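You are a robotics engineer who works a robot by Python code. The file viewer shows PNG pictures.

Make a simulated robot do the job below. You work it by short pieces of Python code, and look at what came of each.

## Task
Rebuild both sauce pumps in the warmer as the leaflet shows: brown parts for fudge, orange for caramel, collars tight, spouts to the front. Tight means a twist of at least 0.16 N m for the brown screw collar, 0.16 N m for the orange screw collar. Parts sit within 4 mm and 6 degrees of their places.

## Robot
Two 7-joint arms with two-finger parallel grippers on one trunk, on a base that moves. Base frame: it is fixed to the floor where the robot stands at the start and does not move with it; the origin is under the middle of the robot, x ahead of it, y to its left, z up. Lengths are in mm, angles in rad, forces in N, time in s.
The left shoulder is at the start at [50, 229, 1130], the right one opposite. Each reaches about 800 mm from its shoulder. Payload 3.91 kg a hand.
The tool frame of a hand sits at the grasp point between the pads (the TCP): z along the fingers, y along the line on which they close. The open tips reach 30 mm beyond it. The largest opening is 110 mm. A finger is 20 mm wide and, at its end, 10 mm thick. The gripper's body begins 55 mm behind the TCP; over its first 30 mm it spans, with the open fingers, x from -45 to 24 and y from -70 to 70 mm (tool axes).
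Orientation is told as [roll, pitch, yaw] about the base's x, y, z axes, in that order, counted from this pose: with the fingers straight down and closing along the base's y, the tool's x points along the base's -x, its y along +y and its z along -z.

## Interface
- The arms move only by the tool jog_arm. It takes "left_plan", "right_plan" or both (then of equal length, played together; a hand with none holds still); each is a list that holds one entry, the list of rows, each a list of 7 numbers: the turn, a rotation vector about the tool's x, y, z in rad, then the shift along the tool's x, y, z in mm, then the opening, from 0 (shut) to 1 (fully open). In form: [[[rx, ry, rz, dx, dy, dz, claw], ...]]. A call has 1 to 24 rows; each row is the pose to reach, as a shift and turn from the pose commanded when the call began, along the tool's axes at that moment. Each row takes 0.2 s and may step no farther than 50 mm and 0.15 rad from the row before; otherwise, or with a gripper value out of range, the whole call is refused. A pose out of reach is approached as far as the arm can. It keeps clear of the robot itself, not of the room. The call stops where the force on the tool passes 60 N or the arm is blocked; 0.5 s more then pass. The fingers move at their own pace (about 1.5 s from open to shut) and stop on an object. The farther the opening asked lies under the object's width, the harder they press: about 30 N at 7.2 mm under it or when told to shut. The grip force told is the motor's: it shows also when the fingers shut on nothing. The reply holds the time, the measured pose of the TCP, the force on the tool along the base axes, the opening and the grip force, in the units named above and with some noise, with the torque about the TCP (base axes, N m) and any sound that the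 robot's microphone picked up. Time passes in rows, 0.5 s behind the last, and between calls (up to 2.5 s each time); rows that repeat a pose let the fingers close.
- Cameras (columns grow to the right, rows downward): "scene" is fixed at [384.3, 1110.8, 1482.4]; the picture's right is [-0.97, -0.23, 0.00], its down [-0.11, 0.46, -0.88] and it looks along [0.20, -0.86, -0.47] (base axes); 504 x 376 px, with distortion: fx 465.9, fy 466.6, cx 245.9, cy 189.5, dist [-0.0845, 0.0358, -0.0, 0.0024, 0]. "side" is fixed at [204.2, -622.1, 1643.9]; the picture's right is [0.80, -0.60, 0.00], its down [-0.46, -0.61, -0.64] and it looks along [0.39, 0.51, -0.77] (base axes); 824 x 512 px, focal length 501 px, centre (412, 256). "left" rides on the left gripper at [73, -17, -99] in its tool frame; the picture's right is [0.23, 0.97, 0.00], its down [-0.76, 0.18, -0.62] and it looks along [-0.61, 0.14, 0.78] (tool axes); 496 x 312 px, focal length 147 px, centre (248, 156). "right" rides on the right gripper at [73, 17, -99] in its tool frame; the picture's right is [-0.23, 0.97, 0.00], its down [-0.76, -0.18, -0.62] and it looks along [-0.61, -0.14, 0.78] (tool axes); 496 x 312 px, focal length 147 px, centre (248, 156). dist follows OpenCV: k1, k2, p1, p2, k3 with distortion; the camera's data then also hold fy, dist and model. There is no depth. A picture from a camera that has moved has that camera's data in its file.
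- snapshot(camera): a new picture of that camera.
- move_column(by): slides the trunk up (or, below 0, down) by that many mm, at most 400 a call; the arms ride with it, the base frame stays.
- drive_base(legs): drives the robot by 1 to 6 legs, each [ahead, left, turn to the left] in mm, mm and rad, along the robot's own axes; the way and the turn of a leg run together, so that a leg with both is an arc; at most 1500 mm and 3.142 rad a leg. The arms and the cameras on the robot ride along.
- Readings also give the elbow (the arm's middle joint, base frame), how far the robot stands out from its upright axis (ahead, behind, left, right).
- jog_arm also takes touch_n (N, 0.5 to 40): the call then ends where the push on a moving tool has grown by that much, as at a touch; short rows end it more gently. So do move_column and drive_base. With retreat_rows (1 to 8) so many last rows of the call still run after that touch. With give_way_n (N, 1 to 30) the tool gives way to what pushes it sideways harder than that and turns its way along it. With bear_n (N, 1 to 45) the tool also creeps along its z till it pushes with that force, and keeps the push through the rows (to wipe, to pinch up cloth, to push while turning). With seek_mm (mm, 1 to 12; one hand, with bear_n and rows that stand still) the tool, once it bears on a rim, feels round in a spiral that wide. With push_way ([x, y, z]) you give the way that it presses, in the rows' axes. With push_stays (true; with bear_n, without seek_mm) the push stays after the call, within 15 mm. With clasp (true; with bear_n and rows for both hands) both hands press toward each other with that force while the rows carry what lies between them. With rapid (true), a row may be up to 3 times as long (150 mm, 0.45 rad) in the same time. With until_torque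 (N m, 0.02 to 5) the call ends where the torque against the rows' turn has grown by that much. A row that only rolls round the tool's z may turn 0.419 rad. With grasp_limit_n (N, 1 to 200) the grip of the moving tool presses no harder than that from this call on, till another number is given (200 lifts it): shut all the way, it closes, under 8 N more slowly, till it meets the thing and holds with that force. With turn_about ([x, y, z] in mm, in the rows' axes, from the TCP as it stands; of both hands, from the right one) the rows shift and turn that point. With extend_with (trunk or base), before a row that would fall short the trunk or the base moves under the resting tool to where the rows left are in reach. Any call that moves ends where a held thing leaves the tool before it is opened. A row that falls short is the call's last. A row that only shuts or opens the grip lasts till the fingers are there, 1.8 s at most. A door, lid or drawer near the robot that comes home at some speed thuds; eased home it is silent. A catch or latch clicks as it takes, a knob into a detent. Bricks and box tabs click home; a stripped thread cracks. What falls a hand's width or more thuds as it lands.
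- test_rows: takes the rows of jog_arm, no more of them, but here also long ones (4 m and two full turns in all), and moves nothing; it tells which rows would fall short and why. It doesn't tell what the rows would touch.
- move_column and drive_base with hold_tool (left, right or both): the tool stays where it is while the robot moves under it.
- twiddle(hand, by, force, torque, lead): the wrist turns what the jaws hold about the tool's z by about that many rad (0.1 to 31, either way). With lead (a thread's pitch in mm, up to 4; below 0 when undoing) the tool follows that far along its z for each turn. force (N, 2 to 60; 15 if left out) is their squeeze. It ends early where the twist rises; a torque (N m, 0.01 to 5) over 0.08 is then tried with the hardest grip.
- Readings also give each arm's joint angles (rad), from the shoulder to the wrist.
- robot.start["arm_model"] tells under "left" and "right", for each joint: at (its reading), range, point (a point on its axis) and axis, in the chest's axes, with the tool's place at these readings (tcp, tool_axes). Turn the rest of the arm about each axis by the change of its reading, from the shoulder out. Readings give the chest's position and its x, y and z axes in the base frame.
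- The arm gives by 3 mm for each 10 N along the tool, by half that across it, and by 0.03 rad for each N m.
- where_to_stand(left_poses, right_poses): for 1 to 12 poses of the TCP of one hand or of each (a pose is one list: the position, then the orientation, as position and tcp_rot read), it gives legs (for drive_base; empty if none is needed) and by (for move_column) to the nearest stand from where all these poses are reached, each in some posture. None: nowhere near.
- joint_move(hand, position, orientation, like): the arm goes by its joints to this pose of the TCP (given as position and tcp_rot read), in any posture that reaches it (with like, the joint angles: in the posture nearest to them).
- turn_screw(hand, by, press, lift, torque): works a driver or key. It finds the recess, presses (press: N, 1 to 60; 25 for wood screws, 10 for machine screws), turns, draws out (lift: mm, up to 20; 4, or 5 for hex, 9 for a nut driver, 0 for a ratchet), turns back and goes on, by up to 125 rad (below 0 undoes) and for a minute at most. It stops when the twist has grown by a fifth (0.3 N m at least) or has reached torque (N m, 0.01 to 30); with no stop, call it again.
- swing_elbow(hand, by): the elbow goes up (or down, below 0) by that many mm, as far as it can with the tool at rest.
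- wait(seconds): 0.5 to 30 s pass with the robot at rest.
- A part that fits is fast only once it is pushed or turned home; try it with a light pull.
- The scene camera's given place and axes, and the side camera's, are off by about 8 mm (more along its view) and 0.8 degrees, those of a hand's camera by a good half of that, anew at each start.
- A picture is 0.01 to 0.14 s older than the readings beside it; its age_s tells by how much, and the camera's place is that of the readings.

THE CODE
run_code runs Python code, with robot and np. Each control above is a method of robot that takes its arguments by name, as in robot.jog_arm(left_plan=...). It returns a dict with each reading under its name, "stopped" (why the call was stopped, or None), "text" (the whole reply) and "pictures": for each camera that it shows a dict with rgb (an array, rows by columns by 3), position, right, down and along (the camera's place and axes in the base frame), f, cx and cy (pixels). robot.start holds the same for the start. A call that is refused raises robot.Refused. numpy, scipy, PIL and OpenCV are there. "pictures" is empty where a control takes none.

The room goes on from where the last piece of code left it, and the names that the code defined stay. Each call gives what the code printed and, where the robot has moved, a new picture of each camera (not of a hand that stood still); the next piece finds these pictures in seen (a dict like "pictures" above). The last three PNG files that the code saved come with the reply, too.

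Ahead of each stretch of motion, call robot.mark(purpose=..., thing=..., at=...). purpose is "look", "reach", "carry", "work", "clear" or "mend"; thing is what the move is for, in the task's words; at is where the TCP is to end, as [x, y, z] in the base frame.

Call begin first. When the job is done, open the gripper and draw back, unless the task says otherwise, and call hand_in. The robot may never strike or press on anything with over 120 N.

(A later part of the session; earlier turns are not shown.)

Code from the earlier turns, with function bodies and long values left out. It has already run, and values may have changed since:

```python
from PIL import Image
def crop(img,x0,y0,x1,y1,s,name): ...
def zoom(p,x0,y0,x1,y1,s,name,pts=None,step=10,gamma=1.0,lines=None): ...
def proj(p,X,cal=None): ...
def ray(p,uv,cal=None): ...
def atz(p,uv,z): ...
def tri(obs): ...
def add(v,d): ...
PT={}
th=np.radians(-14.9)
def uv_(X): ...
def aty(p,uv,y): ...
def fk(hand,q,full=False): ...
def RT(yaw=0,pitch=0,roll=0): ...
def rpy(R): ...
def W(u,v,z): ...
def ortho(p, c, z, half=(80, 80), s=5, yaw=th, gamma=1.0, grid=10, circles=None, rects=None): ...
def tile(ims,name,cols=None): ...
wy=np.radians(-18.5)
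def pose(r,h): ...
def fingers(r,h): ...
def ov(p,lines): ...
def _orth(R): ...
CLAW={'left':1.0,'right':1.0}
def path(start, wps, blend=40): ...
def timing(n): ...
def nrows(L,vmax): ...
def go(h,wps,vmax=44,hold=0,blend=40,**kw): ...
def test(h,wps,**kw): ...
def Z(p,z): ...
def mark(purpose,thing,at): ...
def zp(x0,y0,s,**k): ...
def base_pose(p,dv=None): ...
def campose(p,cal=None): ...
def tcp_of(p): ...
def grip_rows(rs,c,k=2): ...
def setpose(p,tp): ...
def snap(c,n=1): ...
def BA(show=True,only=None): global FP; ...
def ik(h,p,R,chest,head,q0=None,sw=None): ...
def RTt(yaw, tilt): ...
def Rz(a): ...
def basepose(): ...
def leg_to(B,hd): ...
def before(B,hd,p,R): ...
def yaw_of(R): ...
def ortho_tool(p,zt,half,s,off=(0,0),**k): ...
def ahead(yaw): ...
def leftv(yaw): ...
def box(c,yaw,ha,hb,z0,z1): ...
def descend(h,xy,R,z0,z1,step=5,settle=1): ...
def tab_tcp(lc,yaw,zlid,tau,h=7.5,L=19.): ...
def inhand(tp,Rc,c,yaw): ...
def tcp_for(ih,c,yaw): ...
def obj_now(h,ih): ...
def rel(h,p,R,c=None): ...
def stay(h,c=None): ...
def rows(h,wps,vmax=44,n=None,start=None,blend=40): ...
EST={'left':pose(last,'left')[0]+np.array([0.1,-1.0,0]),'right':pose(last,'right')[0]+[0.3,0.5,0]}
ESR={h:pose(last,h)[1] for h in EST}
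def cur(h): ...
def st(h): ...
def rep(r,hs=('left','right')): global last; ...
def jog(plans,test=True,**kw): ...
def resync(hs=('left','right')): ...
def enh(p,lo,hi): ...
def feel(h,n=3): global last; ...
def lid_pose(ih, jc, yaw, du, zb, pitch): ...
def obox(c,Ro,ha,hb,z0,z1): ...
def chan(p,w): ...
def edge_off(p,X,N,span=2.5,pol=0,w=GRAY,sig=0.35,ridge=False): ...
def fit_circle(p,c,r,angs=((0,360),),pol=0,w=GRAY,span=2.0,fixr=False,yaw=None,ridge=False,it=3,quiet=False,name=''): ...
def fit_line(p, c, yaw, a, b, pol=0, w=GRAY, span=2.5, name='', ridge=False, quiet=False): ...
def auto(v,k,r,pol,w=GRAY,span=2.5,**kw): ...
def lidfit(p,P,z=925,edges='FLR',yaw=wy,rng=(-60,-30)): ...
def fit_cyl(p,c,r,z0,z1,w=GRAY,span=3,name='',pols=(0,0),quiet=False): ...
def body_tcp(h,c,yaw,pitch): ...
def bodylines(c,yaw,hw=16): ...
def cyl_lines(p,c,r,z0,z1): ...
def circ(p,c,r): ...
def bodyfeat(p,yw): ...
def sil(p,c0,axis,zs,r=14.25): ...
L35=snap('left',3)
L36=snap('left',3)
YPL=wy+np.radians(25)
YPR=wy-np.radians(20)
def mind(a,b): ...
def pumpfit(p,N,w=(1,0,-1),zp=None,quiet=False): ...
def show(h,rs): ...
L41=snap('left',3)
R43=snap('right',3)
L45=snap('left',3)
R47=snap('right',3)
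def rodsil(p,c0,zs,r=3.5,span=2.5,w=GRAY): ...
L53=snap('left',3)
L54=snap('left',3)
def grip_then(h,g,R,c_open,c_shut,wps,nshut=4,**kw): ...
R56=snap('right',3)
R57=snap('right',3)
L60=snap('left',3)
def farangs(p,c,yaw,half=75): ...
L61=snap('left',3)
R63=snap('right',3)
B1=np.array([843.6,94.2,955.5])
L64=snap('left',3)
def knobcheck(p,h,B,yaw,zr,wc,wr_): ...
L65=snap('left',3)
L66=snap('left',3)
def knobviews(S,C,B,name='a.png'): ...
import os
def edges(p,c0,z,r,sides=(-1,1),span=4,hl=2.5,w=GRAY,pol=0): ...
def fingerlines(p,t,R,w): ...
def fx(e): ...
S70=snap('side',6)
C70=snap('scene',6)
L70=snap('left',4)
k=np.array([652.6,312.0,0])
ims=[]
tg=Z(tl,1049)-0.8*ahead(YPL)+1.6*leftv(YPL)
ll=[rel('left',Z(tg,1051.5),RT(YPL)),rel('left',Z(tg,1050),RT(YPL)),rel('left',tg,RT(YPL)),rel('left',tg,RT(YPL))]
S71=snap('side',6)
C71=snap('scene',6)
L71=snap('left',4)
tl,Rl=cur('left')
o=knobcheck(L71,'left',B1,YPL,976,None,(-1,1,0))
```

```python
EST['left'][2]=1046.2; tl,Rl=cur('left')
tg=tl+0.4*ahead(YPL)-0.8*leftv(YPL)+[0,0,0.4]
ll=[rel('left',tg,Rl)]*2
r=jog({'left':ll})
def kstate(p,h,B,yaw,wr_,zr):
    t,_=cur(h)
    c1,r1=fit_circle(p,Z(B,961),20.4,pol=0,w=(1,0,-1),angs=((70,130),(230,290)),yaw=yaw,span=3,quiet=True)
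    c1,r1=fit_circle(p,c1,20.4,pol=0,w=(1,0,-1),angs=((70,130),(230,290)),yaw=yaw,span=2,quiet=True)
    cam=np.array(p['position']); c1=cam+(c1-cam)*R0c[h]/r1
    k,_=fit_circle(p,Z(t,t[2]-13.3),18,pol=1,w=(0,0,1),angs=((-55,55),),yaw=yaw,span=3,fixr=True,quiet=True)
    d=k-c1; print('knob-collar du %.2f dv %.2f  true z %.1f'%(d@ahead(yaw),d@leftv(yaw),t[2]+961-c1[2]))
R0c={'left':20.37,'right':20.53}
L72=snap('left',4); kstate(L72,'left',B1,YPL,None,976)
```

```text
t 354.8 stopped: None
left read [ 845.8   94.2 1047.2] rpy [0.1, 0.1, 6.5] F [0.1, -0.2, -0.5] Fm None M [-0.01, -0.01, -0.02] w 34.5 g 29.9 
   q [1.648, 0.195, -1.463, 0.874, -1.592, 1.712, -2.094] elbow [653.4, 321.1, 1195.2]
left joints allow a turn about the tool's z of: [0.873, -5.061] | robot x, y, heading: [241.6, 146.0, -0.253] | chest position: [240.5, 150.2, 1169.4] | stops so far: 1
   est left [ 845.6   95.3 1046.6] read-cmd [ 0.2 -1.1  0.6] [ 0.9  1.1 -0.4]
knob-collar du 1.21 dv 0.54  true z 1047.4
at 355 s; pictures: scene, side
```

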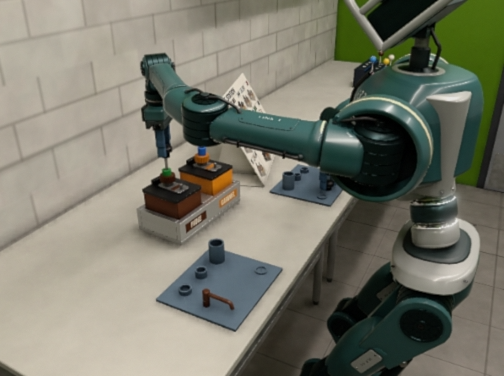

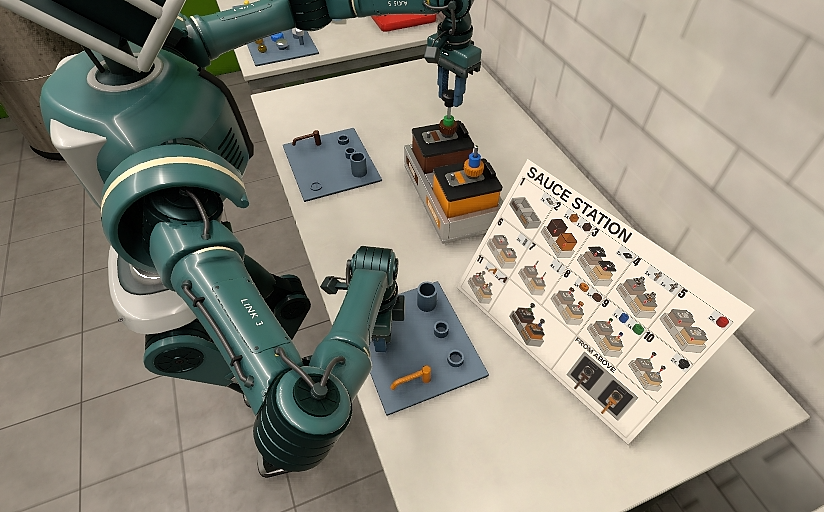

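```python
tl,Rl=cur('left')
mark('work','knob: press it onto the fudge rod',Z(tl,1032))
ll=[rel('left',Z(tl,z),Rl) for z in np.r_[1045.5,1044,np.arange(1042,1021,-2.)]]
r=jog({'left':ll},touch_n=22)
print(r['text'][-330:])
S73=snap('side',4); C73=snap('scene',4); L73=snap('left',4); kstate(L73,'left',B1,YPL,None,976)
knobviews(S73,C73,B1); os.remove('t.png')
```

```text
t 357.6 stopped: None
left read [ 845.3   95.4 1033.9] rpy [-0.5, -0.5, 6.4] F [1.7, 0.4, 16.5] Fm None M [0.01, -0.04, -0.01] w 34.5 g 30.0 
   q [1.621, 0.208, -1.47, 0.901, -1.604, 1.681, -2.086] elbow [650.9, 325.2, 1187.9]
left joints allow a turn about the tool's z of: [0.873, -5.061] | robot x, y, heading: [241.7, 146.0, -0.253] | chest position: [239.8, 148.9, 1170.9] | heard: snap | stops so far: 1
   est left [ 845.3   95.4 1033.9] read-cmd [-0.3  0.1 11.9] [-8.  -9.  -2.5]
urn about the tool's z of: [0.873, -5.061]
trunk travel left (down, up): [-390.0, 113.0]
robot x, y, heading: [241.7, 146.0, -0.253]
stands out: [647.0, 295.0, 339.0, 590.0]
chest position: [239.8, 148.9, 1170.9]
chest axes: [[0.9682, -0.2503, 0.0015], [0.2503, 0.9682, 0.0002], [-0.0015, 0.0002, 1.0]]
heard: snap
stops so far: 1
knob-collar du 1.01 dv 0.75  true z 1031.9
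at 358 s; pictures: scene, left, side, a.png
```

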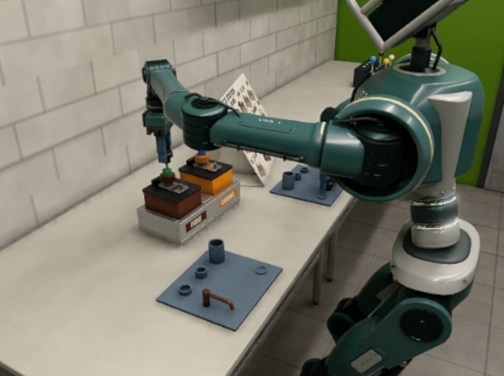

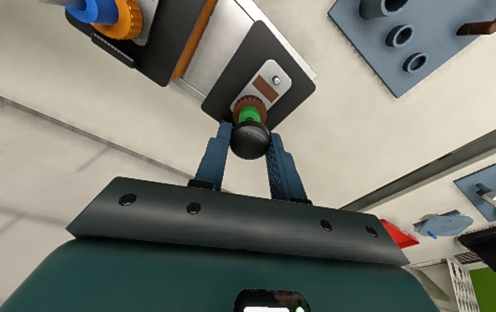

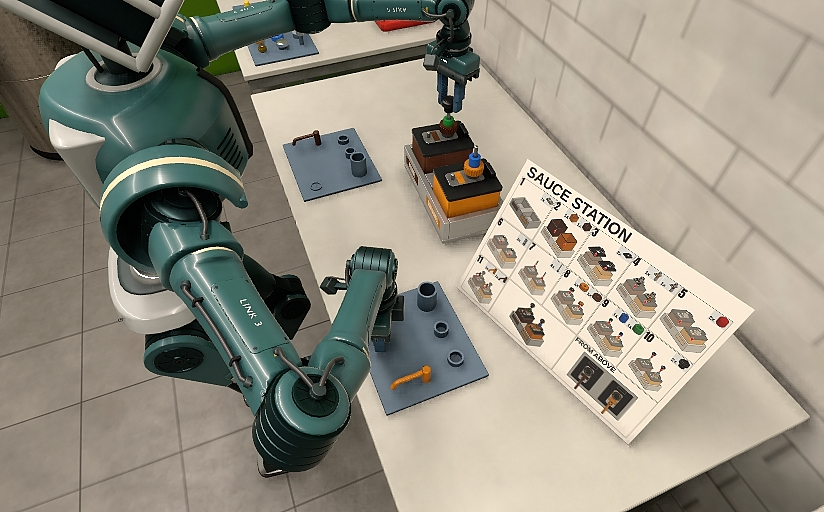

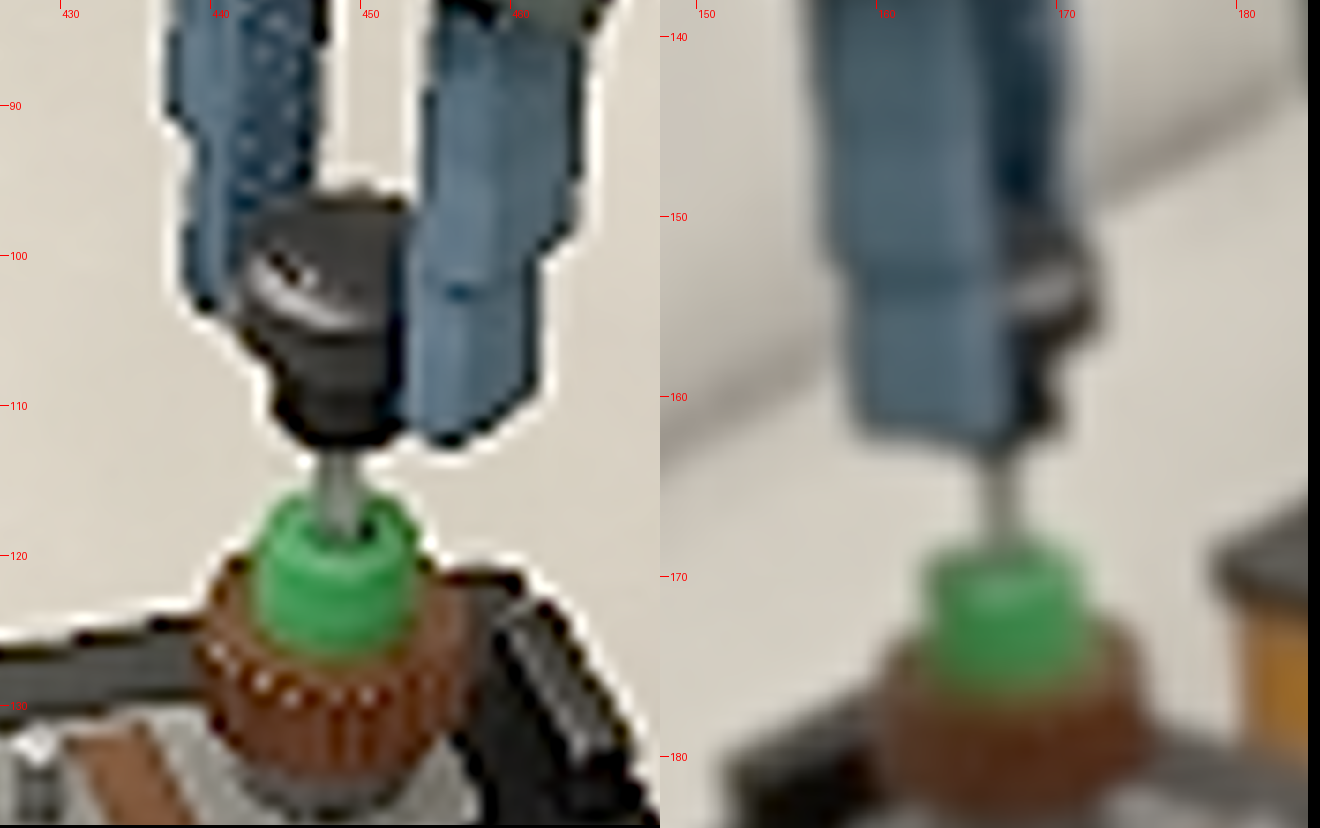

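```python
ims=[]
for p,k in ((L61,'sp1'),(L41,'sp1'),(L45,'sp1'),(R43,'sp2'),(R47,'sp2')):
    c_=PT[k]-25*ahead(th)
    ims.append(ortho(p,c_,845,half=(60,30),s=6.5,yaw=th,gamma=0.6,circles=[(25,0,7)],rects=[(-5,0,30,4.5)]))
tile(ims,'a.png')
q=proj(S73,np.array([PT['sp2']]))[0]; i1=zoom(S73,int(q[0]-48),int(q[1]-15),int(q[0]+16),int(q[1]+35),13,'t.png',gamma=0.7)
q=proj(C73,np.array([PT['sp1']]))[0]; i2=zoom(C73,int(q[0]-15),int(q[1]-12),int(q[0]+45),int(q[1]+32),14,'t.png',gamma=0.7)
tile([i1,i2],'b.png'); os.remove('t.png')
```

```text
at 358 s; pictures: a.png, b.png
```

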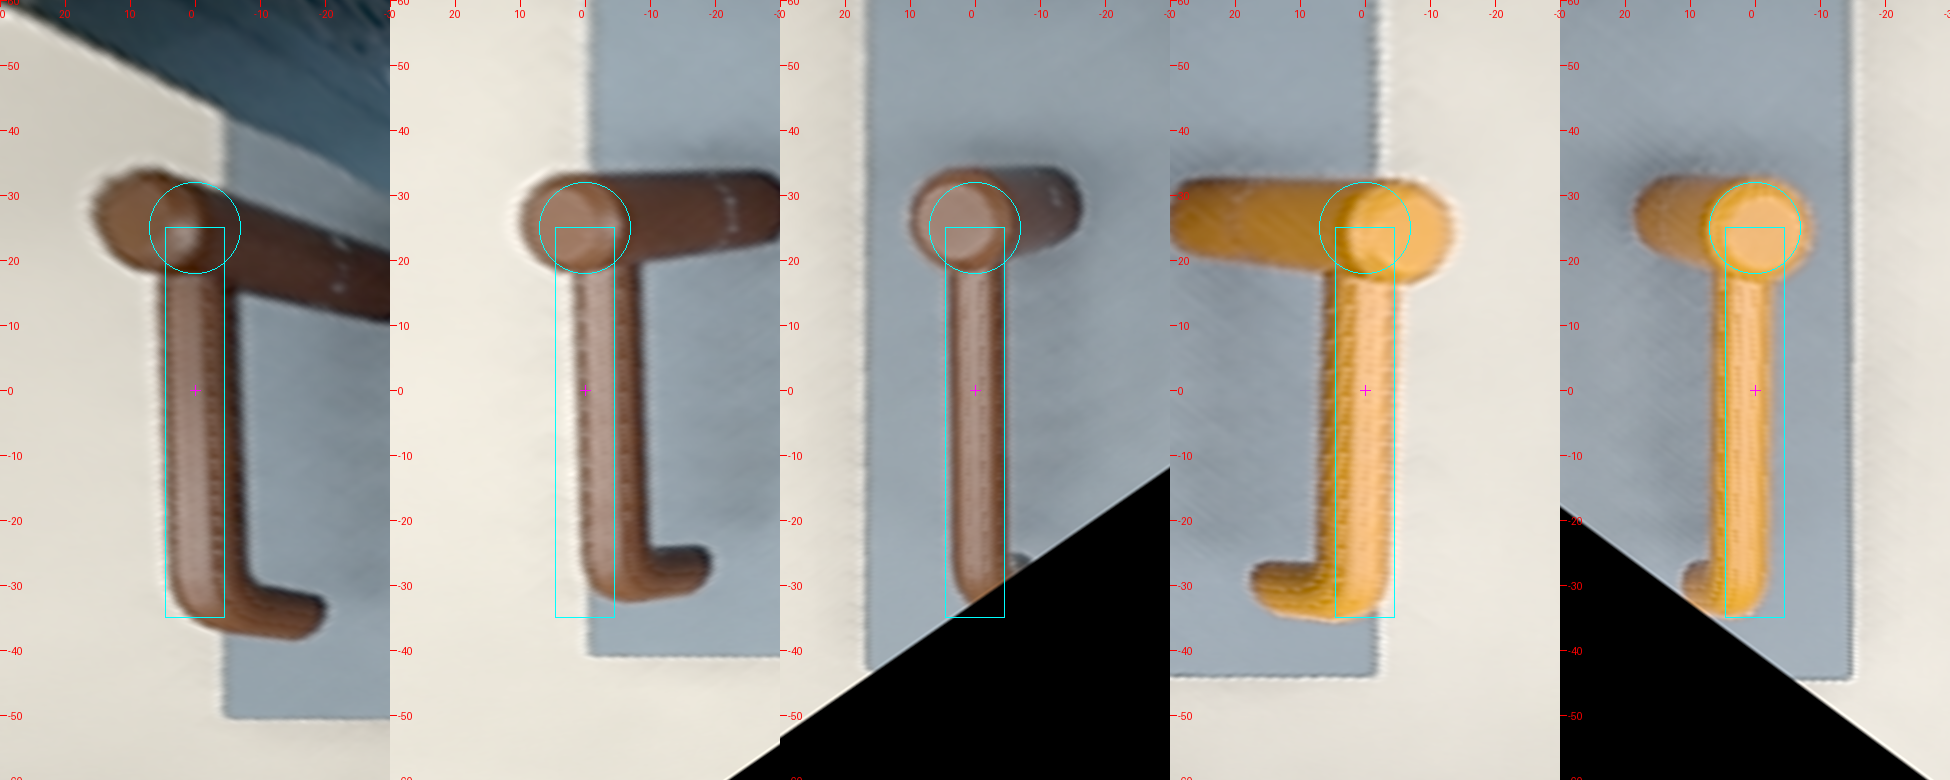

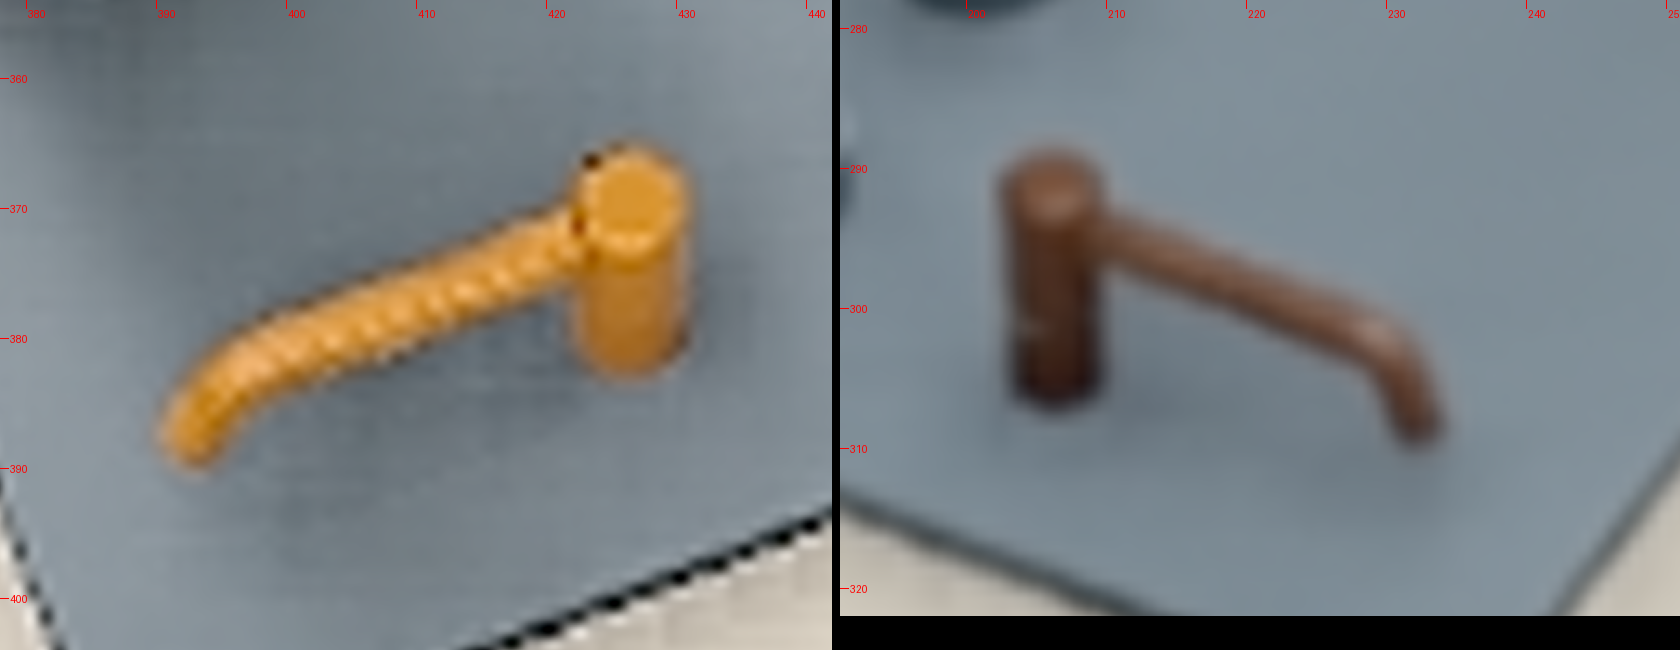

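```python
EST['left']=np.array([845.5,95.3,1022.0]); ESR['left']=RT(YPL)
tl,Rl=cur('left'); tr,Rr=cur('right')
B1=np.array([844.3,94.7,955.5])
gs=Z(PT['sp1'],858)+0.5*ahead(th)
def seq(h,pre,wps,c,**kw):
    p0,R0_=st(h); g=p0+R0_@np.array(pre[-1][3:6]); c0=CLAW[h]; CLAW[h]=c
    rs=rows(h,wps,start=(g,R0_),**kw); CLAW[h]=c0; off=np.array(pre[-1][3:6])
    return pre+[[*x[:3],*map(float,np.array(x[3:6])+off),x[6]] for x in rs]
pre=[rel('left',Z(tl,1032),Rl,0.0),rel('left',Z(tl,1032),Rl,0.46)]
wl=[(Z(tl,1082),RT(YPL),0.46,15),(Z(tl+0.55*(gs-tl),1015),RT(th+0.12),0.30,70),(Z(gs,915),RT(th),0.28,25),(gs,RT(th),0.28)]
ll=seq('left',pre,wl,0.46,n=16)
B2=np.array([798.3,-50.2,955.5])
hovR=Z(B2+0.0*ahead(YPR)+0.5*leftv(YPR),1051.5)
wr=[(Z(tr,935),RT(YPR),0.0,45),(W(640,90,1064),RT(YPR),0.0,90),(Z(hovR,1078),RT(YPR),0.0,16),(hovR,RT(YPR),0.0)]
rr=[stay('right')]*2+rows('right',wr,n=16)
print(len(ll),len(rr)); print(mind(ll,rr)); show('left',ll); show('right',rr)
assert mind(ll,rr).min()>260
mark('carry','second knob to the caramel pump (left hand lets go and reaches for the brown spout)',hovR)
r=jog({'left':ll+[ll[-1]],'right':rr+[rr[-1]]})
L74=snap('left',4); R74=snap('right',4)
tl,Rl=cur('left'); tr,Rr=cur('right')
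o=knobcheck(R74,'right',B2,YPR,983.5,None,(-1,0,1)); kstate(R74,'right',B2,YPR,None,983.5)
im1=ortho(R74,B2,961,half=(55,35),s=8,yaw=YPR,gamma=0.8,circles=[(0,0,20),(0,0,12)])
im2=ortho(L74,tl-25*ahead(th),848,half=(55,30),s=8,yaw=th,gamma=0.6,circles=[(25,0,7.5)],rects=[(-5,0,30,4.5)])
im3=zoom(R74,330,0,496,110,5,'t.png',gamma=0.7)
tile([im1,im2,im3],'a.png'); Image.open('a.png').resize((1990,703)).save('a.png'); os.remove('t.png')
```

```text
18 18
[501. 501. 501. 501. 499. 483. 458. 435. 418. 405. 398. 398. 407. 427. 453. 462. 463. 463.]
left
[[ 793  793  793  793  778  752  726  700  674  649  625  601  578  555  534  529  529  529]
 [ 310  310  310  310  322  345  368  392  414  437  458  479  500  521  539  544  544  544]
 [1032 1032 1041 1061 1075 1063 1051 1039 1026 1012  995  976  956  937  914  884  865  858]]
right
[[ 483  483  483  483  485  499  522  545  568  591  617  645  677  712  747  777  785  785]
 [ -84  -84  -84  -84  -82  -66  -41  -15   10   36   61   84  105  123  140  154  157  157]
 [ 847  847  857  879  914  947  967  986 1005 1024 1041 1055 1065 1071 1074 1076 1059 1052]]
t 362.1 stopped: None
left read [649.9 388.3 858.4] rpy [-0.3, 0.0, -15.1] F [-0.1, 0.7, 0.7] Fm None M [0.0, 0.02, -0.01] w 31.4 g 0.1 
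   q [1.183, 1.367, -1.576, 2.136, -1.848, 1.29, -2.342] elbow [496.1, 629.4, 1136.7]
right read [ 797.1  -49.4 1052.8] rpy [0.0, -0.2, -38.5] F [0.0, 0.3, 0.4] Fm None M [0.0, -0.01, 0.0] w 34.6 g 30.0 
   q [1.663, 0.108, -1.47, 0.86, -1.576, 1.712, -1.965] elbow [528.0, -172.1, 1198.7]
left joints allow a turn about the tool's z of: [0.524, -5.236] | right joints allow a turn about the tool's z of: [4.887, -1.047] | robot x, y, heading: [241.6, 146.0, -0.253] | chest position: [240.7, 149.2, 1169.4] | stops so far: 1
   est left [650.7 389.1 858.1] read-cmd [-1.  -1.   0.4] [-4.8  1.3 -2.9]
   est right [ 798.4  -49.7 1051.7] read-cmd [-1.5  0.4  1.3] [-1.9 -2.3 -0. ]
collar top centre [798.23, -48.7, 961.0] shift(u,v) [-0.99, 1.13] r 20.52 mad 0.12 n 29 / 30
ring sides centre [797.46, -49.21, 983.5] shift(u,v) [-0.29, -0.89] r 12 mad 0.3 n 20 / 20
ring foot centre [797.84, -49.99, 961.0] shift(u,v) [0.5, -1.25] r 12 mad 0.1 n 30 / 30
knob rim centre [798.61, -50.52, 1038.4] shift(u,v) [0.66, -0.47] r 18 mad 0.09 n 28 / 28
knob head foot centre [798.09, -50.56, 1028.4] shift(u,v) [0.27, -0.82] r 18 mad 0.31 n 24 / 25
knob-collar du 1.38 dv -1.20  true z 1051.8
at 362 s; pictures: scene, right, left, side, a.png
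```

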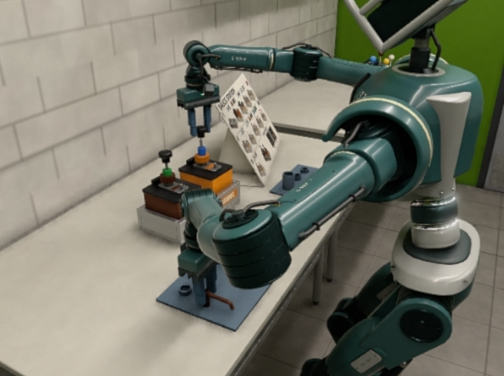

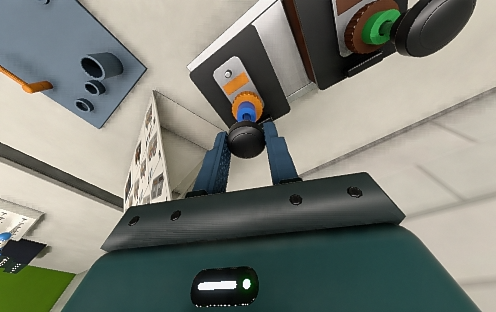

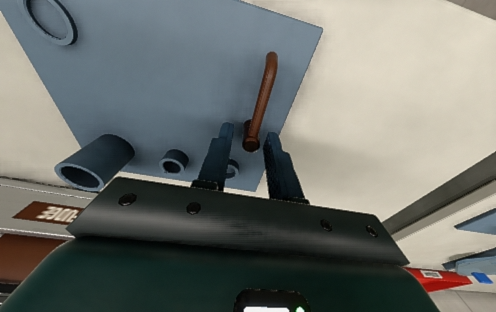

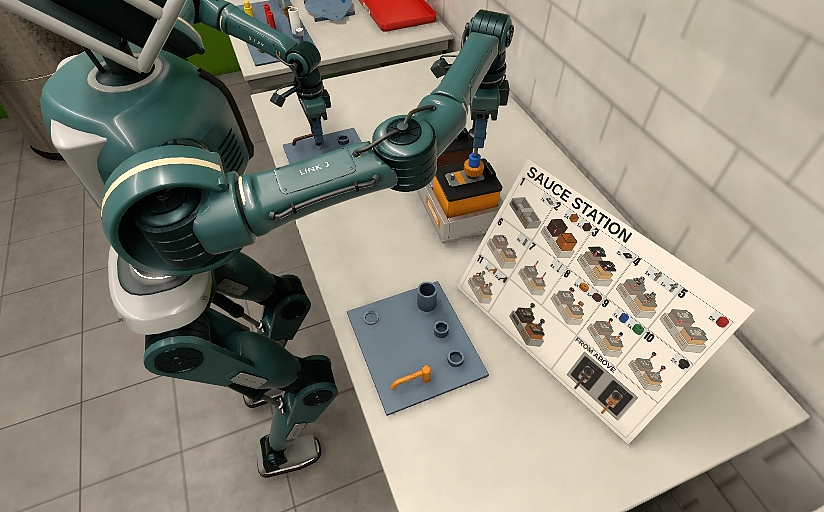

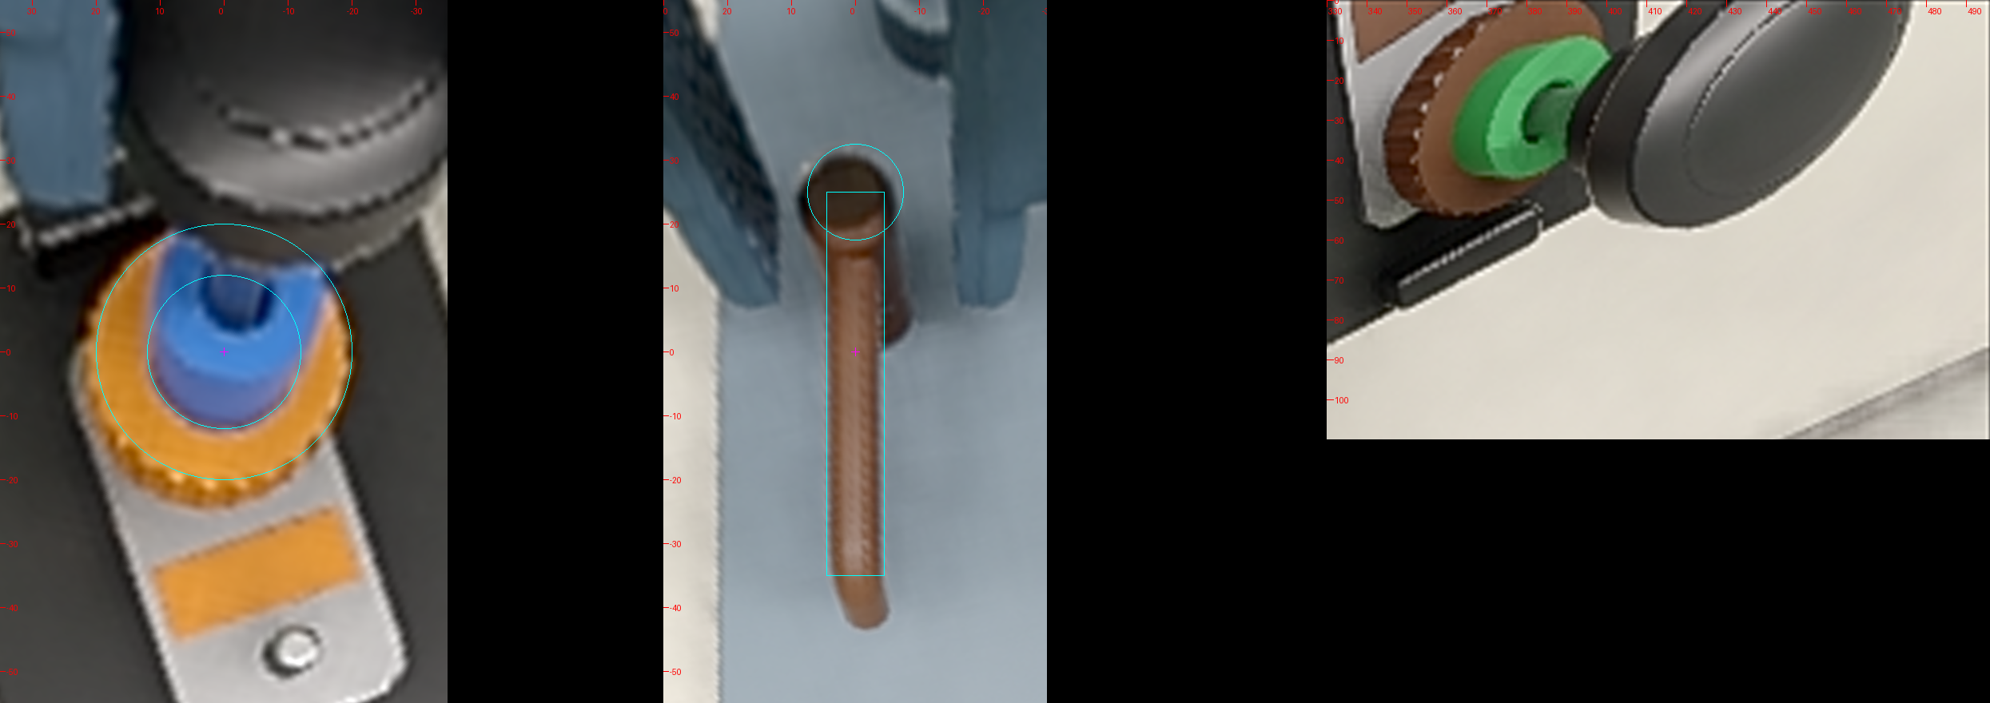

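```python
cs1,rs1=fit_circle(L74,Z(tl-1.2*ahead(th)+1.5*leftv(th),848),7.2,pol=1,w=(0,0,1),angs=((-95,95),),yaw=th,name='tube top',span=2.5)
tg=Z(tr,0)-0.8*ahead(YPR)+0.2*leftv(YPR)
gk=tl-0.5*ahead(th)+0.9*leftv(th)
mark('carry','knob over the caramel rod (left hand grips the brown spout)',Z(tg,1048))
rr=[rel('right',Z(tg,z),Rr) for z in (1050.5,1049,1048,1048,1048)]
ll=[rel('left',gk,RT(th),0.28)]+[rel('left',gk,RT(th),0.0)]*4
r=jog({'left':ll,'right':rr})
L75=snap('left',4); R75=snap('right',4)
tl,Rl=cur('left'); tr,Rr=cur('right')
o=knobcheck(R75,'right',B2,YPR,983.5,None,(-1,0,1)); kstate(R75,'right',B2,YPR,None,983.5)
im1=ortho(R75,o[0],983.5,half=(30,25),s=14,yaw=YPR,gamma=0.7,circles=[(0,0,4),(0,0,12)])
im2=ortho(L75,tl-25*ahead(th),848,half=(55,30),s=8,yaw=th,gamma=0.6,circles=[(25,0,7.5)],rects=[(-5,0,30,4.5)])
tile([im1,im2],'a.png')
```

```text
tube top centre [649.16, 390.92, 848.0] shift(u,v) [-0.76, -0.17] r 7.74 mad 0.09 n 48 / 48
t 363.2 stopped: None
left read [651.2 388.5 859.3] rpy [-0.3, 0.0, -15.1] F [0.2, -0.5, 0.1] Fm [0.0, -0.25, 0.12] M [-0.02, -0.02, -0.01] w 14.6 g 30.0 
   q [1.183, 1.37, -1.576, 2.136, -1.847, 1.288, -2.346] elbow [493.1, 630.5, 1138.2]
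right read [ 797.8  -47.6 1048.9] rpy [0.0, -0.2, -38.5] F [-0.2, -0.1, -0.7] Fm [0.01, -0.08, -0.2] M [0.02, 0.0, 0.0] w 34.6 g 29.5 
   q [1.658, 0.108, -1.473, 0.869, -1.578, 1.707, -1.958] elbow [527.0, -174.4, 1198.5]
left joints allow a turn about the tool's z of: [0.524, -5.236] | right joints allow a turn about the tool's z of: [4.887, -1.047] | robot x, y, heading: [241.6, 146.0, -0.253] | chest position: [240.7, 149.3, 1169.4] | stops so far: 1
   est left [650.5 390.1 858.1] read-cmd [ 0.7 -1.6  1.2] [-4.8  1.3 -2.9]
   est right [ 797.9  -49.1 1048. ] read-cmd [-0.1  1.5  0.9] [-1.6 -2.  -0. ]
collar top centre [797.77, -49.28, 961.0] shift(u,v) [-0.99, 0.39] r 20.43 mad 0.21 n 29 / 30
ring sides centre [797.03, -49.5, 983.5] shift(u,v) [-0.44, -0.63] r 12 mad 0.18 n 19 / 20
ring foot centre [798.1, -51.05, 961.0] shift(u,v) [1.36, -1.18] r 12 mad 0.05 n 30 / 30
knob rim centre [798.09, -49.87, 1034.7] shift(u,v) [0.64, -0.48] r 18 mad 0.09 n 28 / 28
knob head foot centre [797.62, -49.96, 1024.7] shift(u,v) [0.33, -0.84] r 18 mad 0.2 n 25 / 25
knob-collar du 0.15 dv -0.18  true z 1049.0
at 363 s; pictures: scene, right, left, side, a.png
```

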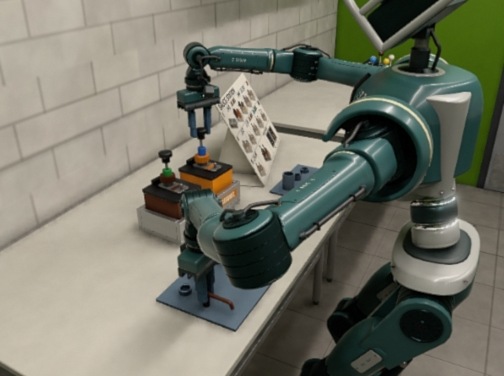

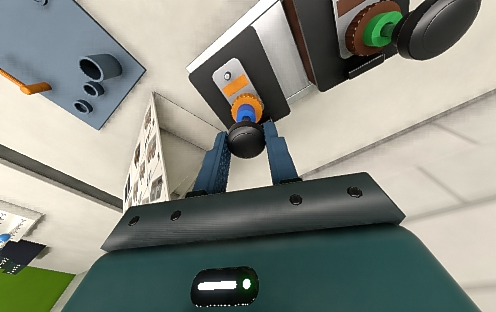

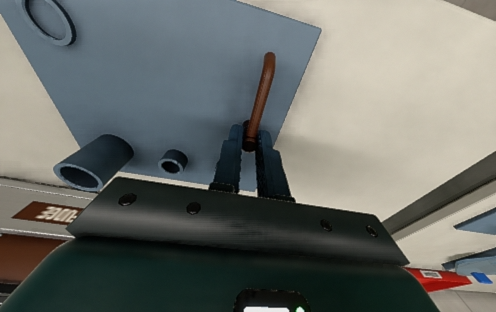

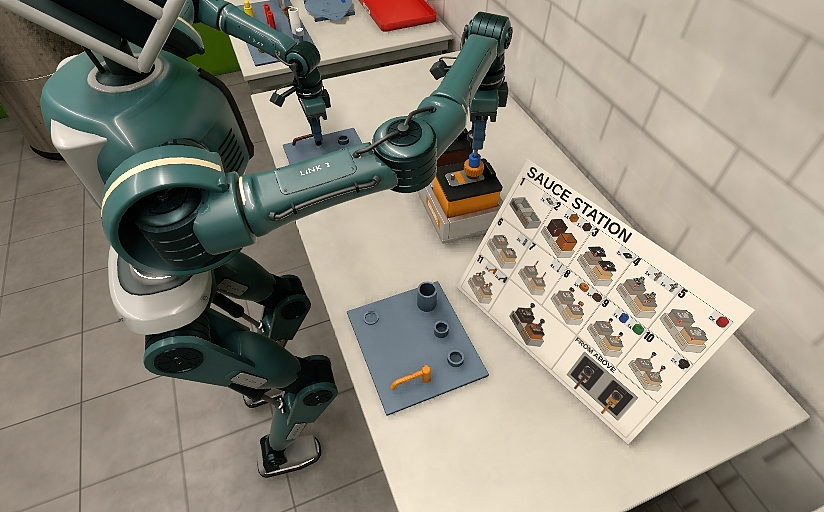

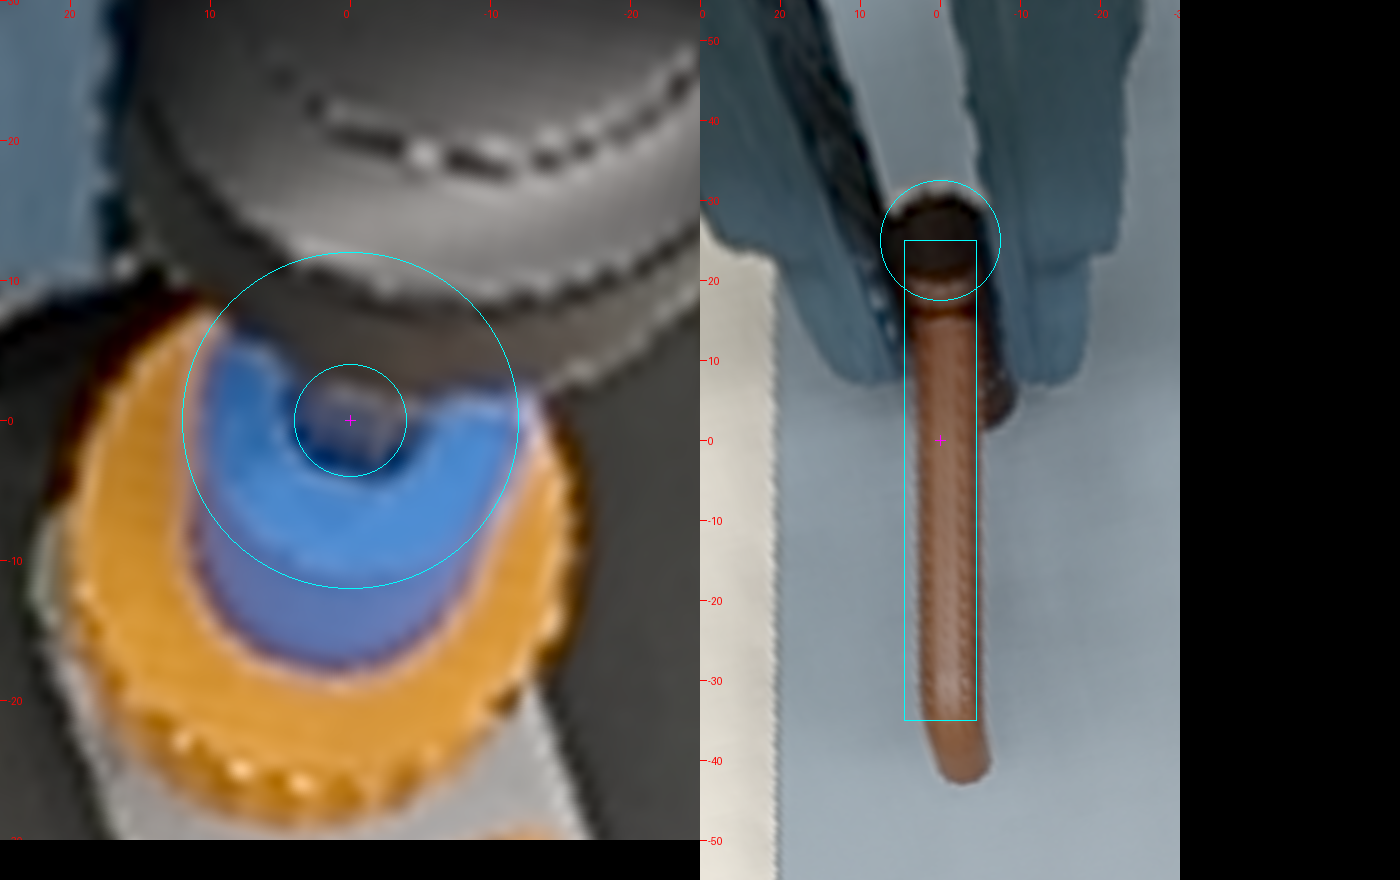

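```python
tg=tr+0.4*ahead(YPR)
mark('work','knob: press it onto the caramel rod',Z(tg,1032))
rr=[rel('right',Z(tg,z),Rr) for z in np.r_[1046.5,1044.5,np.arange(1042,1021,-2.)]]
r=jog({'right':rr},touch_n=22)
S76=snap('side',4); C76=snap('scene',4); R76=snap('right',4); kstate(R76,'right',B2,YPR,None,983.5)
q=proj(C76,np.array([Z(B2,980)]))[0]
zoom(C76,int(q[0]-55),int(q[1]-25),int(q[0]+35),int(q[1]+50),12,'a.png',gamma=0.7)
```

```text
t 366.1 stopped: None
right read [ 797.9  -47.3 1031.9] rpy [0.2, -0.6, -38.6] F [0.5, -0.7, 20.1] Fm None M [-0.1, 0.06, 0.0] w 34.6 g 29.9 
   q [1.63, 0.112, -1.484, 0.874, -1.593, 1.676, -1.958] elbow [527.1, -173.7, 1190.1]
right joints allow a turn about the tool's z of: [4.887, -1.047] | robot x, y, heading: [241.7, 146.0, -0.253] | chest position: [237.2, 149.9, 1168.2] | heard: snap | stops so far: 1
   est right [ 797.9  -47.3 1031.9] read-cmd [-0.3  2.   9.9] [-3.6 -9.3 -2. ]
knob-collar du 1.76 dv -0.11  true z 1032.9
at 366 s; pictures: scene, right, side, a.png
```

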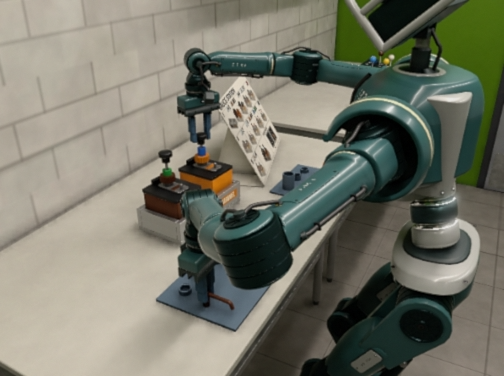

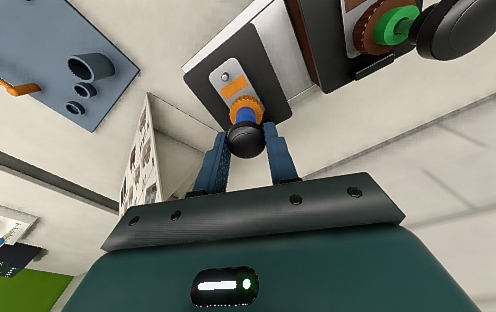

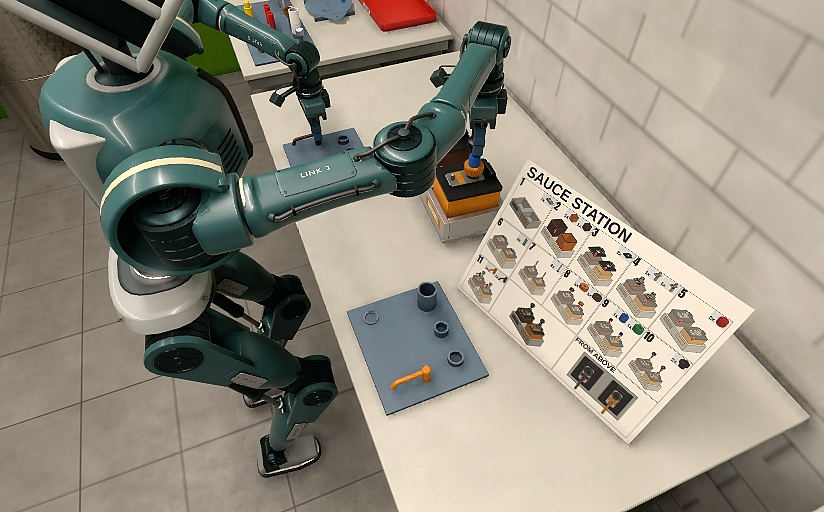

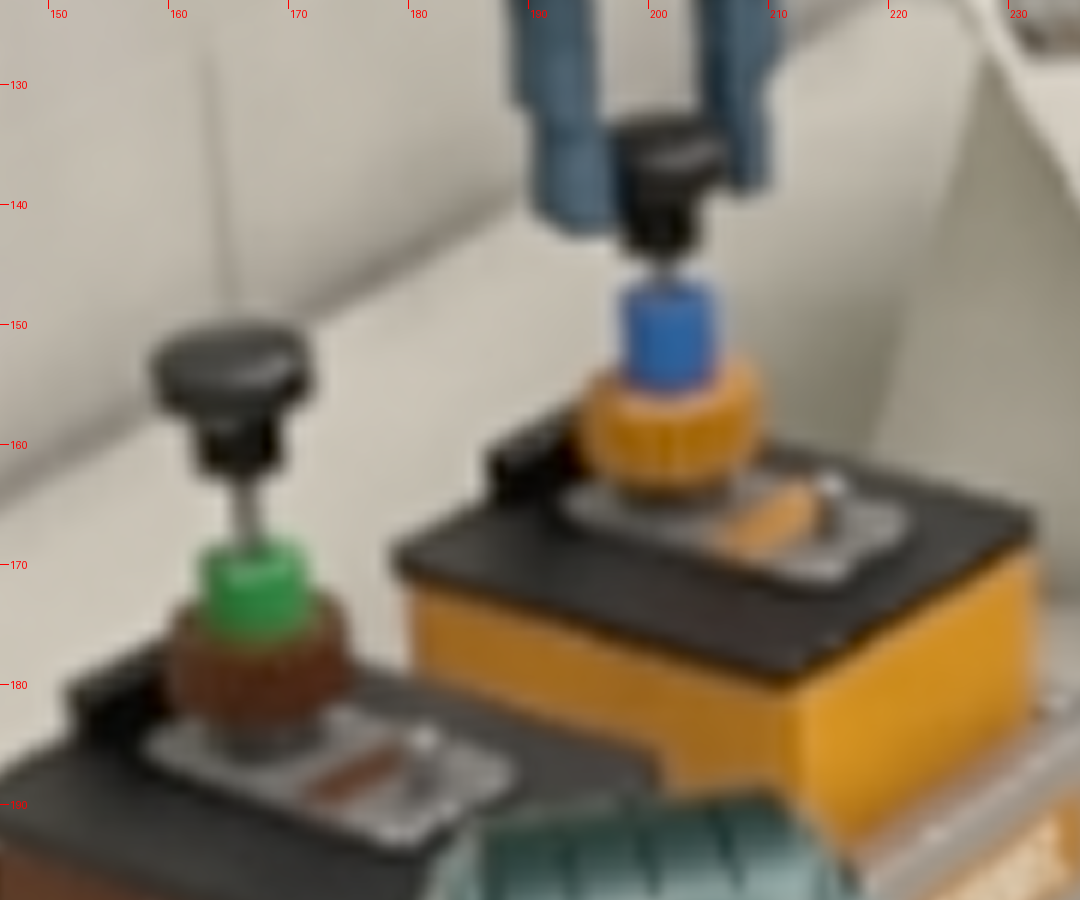

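```python
tl,Rl=cur('left')
ft,_=fit_circle(L75,Z(tl-1.5*ahead(th),808),7.7,pol=1,w=(0,0,1),angs=((185,265),),yaw=th,name='foot',span=2.5,fixr=True)
tp_,_=fit_circle(L75,Z(tl-1.5*ahead(th),848),7.7,pol=1,w=(0,0,1),angs=((-50,50),),yaw=th,name='top',span=2.5,fixr=True)
print('foot in hand',(ft-tl)@ahead(th),(ft-tl)@leftv(th),'top',(tp_-tl)@ahead(th),(tp_-tl)@leftv(th))
ft0,_=fit_circle(L74,Z(cs1,808),7.7,pol=1,w=(0,0,1),angs=((185,300),),yaw=th,name='foot before grip',span=2.5,fixr=True)
for p in (L64,L65,L66):
    c1,r1=fit_circle(p,Z(B1,961),20.4,pol=0,w=(1,0,-1),angs=((70,130),(230,290)),yaw=YPL,span=3,quiet=True)
    s_,_=fit_circle(p,Z(c1-45.8*ahead(wy-0.055),945),3.0,pol=-1,yaw=wy,span=2,quiet=True); print('stud1 rel axis',np.round([(s_-c1)@ahead(wy),(s_-c1)@leftv(wy)],2),np.round(s_,1))
    fit_line(p,Z(c1,933.1),wy-0.05,(-48,20.5),(-22,20.5),pol=-1,name='plate l'); fit_line(p,Z(c1,933.1),wy-0.05,(-48,-20.5),(-22,-20.5),pol=1,name='plate r')
for p in (R74,R75):
    c1,r1=fit_circle(p,Z(B2,961),20.4,pol=0,w=(1,0,-1),angs=((70,130),(230,290)),yaw=YPR,span=3,quiet=True)
    s_,_=fit_circle(p,Z(c1-45.8*ahead(wy-0.02),945),3.0,pol=-1,yaw=wy,span=2,quiet=True); print('stud2 rel axis',np.round([(s_-c1)@ahead(wy),(s_-c1)@leftv(wy)],2),np.round(s_,1))
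    fit_line(p,Z(c1,933.1),wy,(-48,20.5),(-22,20.5),pol=-1,name='plate l'); fit_line(p,Z(c1,933.1),wy,(-48,-20.5),(-22,-20.5),pol=1,name='plate r')
i1=ortho(L75,tl,808,half=(20,20),s=18,yaw=th,gamma=0.55,circles=[((ft-tl)@ahead(th),(ft-tl)@leftv(th),7.7)])
i2=ortho(L54,Z(B1-45.8*ahead(wy-0.055),0),945,half=(20,20),s=18,yaw=wy,gamma=1.5,circles=[(0,0,3.5)])
tile([i1,i2],'a.png')
```

```text
foot centre [651.92, 390.43, 808.0] shift(u,v) [2.83, 0.66] r 7.7 mad 0.08 n 20 / 20
top centre [648.95, 390.58, 848.0] shift(u,v) [-0.09, 0.04] r 7.7 mad 0.1 n 25 / 25
foot in hand 1.3276350024205568 0.6642305029993966 top -1.5856887459266693 0.044712259520616755
foot before grip centre [651.65, 390.96, 808.0] shift(u,v) [2.4, 0.68] r 7.7 mad 0.17 n 29 / 29
stud1 rel axis [-46.2   2.4] [800.1 111.5 945. ]
plate l mid [-35.0, 21.17] turn deg -0.27 mad 0.02
plate r mid [-35.0, -20.84] turn deg -0.52 mad 0.04
stud1 rel axis [-46.2   2.4] [800.3 111.5 945. ]
plate l mid [-35.0, 21.15] turn deg -0.31 mad 0.02
plate r mid [-35.0, -20.79] turn deg -0.67 mad 0.04
stud1 rel axis [-45.9   2.8] [800.9 112.2 945. ]
plate l mid [-35.0, 21.31] turn deg -0.63 mad 0.02
plate r mid [-35.0, -20.71] turn deg -0.53 mad 0.06
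stud2 rel axis [-46.    0.7] [754.8 -33.4 945. ]
plate l mid [-35.0, 21.34] turn deg -1.04 mad 0.05
plate r mid [-35.0, -20.19] turn deg -1.31 mad 0.06
stud2 rel axis [-45.3   0.7] [755.  -34.3 945. ]
plate l mid [-35.0, 21.19] turn deg -1.01 mad 0.05
plate r mid [-35.0, -20.39] turn deg -1.35 mad 0.05
at 366 s; pictures: a.png
```

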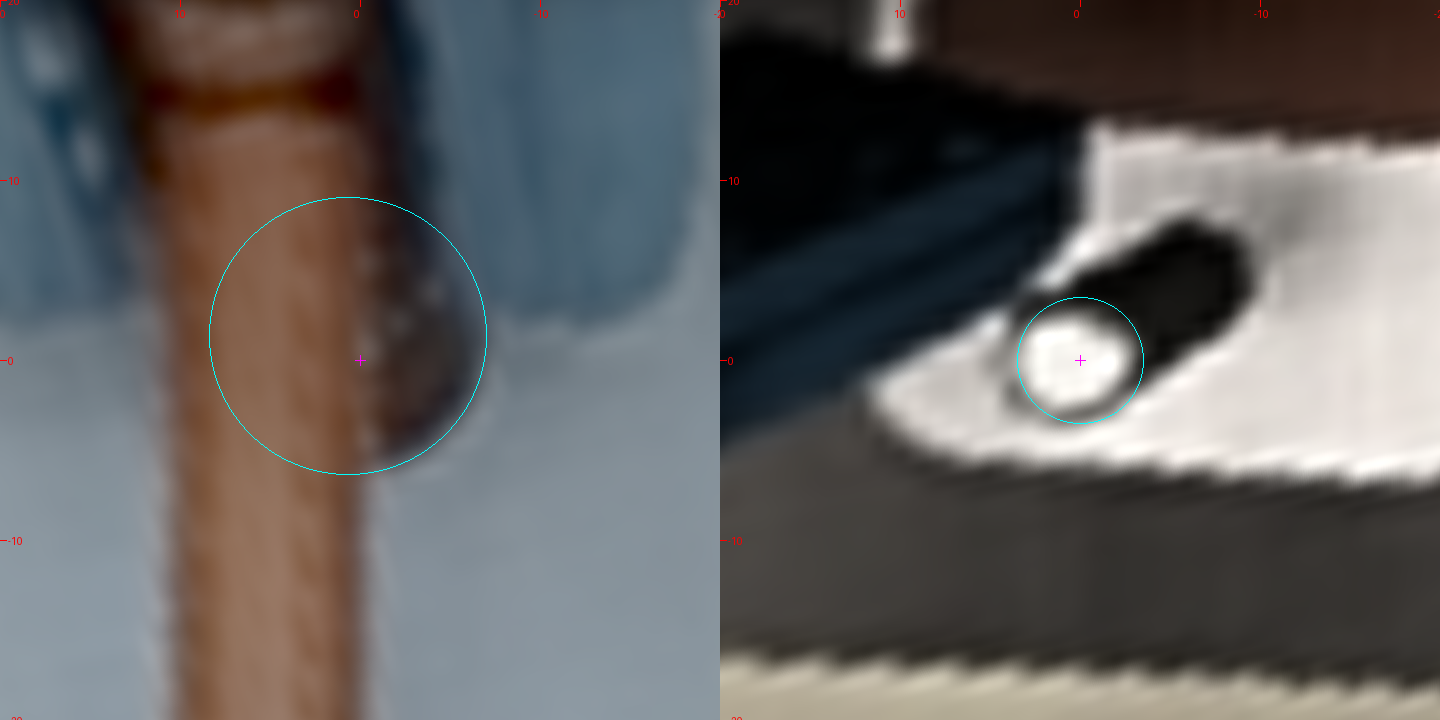

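```python
EST['right']=np.array([798.2,-49.3,1022.0]); ESR['right']=RT(YPR)
tl,Rl=cur('left'); tr,Rr=cur('right')
ST1=np.array([801.0,111.7,945]); ST2=np.array([755.0,-34.2,945])
YS1=wy-np.radians(2.5)
gs=Z(PT['sp2'],858)
pre=[rel('right',Z(tr,1031),Rr,0.0),rel('right',Z(tr,1031),Rr,0.46)]
wr=[(Z(tr,1082),RT(YPR),0.46,15),(W(630,70,1020),RT(th-0.2),0.30,90),(Z(gs,915),RT(th),0.28,25),(gs,RT(th),0.28)]
rr=seq('right',pre,wr,0.46,n=18)
hovL=Z(ST1-0.5*ahead(wy),998)
wl=[(Z(tl,940),RT(th),0.0,45),(Z(tl+0.6*(ST1-tl),1020),RT(YS1),0.0,70),(Z(hovL,1026),RT(YS1),0.0,16),(hovL,RT(YS1),0.0)]
ll=[stay('left')]*4+rows('left',wl,n=16)
print(len(ll),len(rr)); print(mind(ll,rr)); show('left',ll); show('right',rr)
assert mind(ll,rr).min()>260
```

```text
20 20
[464. 464. 464. 464. 463. 463. 465. 459. 452. 450. 456. 467. 480. 495. 512. 530. 548. 545. 544. 544.]
left
[[ 528  528  528  528  528  528  530  539  558  578  598  618  639  660  682  704  726  743  745  745]
 [ 544  544  544  544  544  544  543  532  513  492  470  449  427  404  381  358  334  316  314  314]
 [ 858  858  858  858  866  884  912  941  958  971  983  995 1006 1015 1020 1023 1025 1020 1004  998]]
right
[[ 784  784  784  784  767  737  706  676  650  628  610  596  584  571  558  546  534  531  531  531]
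 [ 158  158  158  158  148  131  113   94   71   44   14  -18  -50  -83 -115 -148 -179 -187 -187 -187]
 [1031 1031 1040 1061 1075 1063 1051 1038 1025 1011  998  984  971  957  944  931  914  884  865  858]]
at 366 s; pictures: none, as the robot has not moved
```

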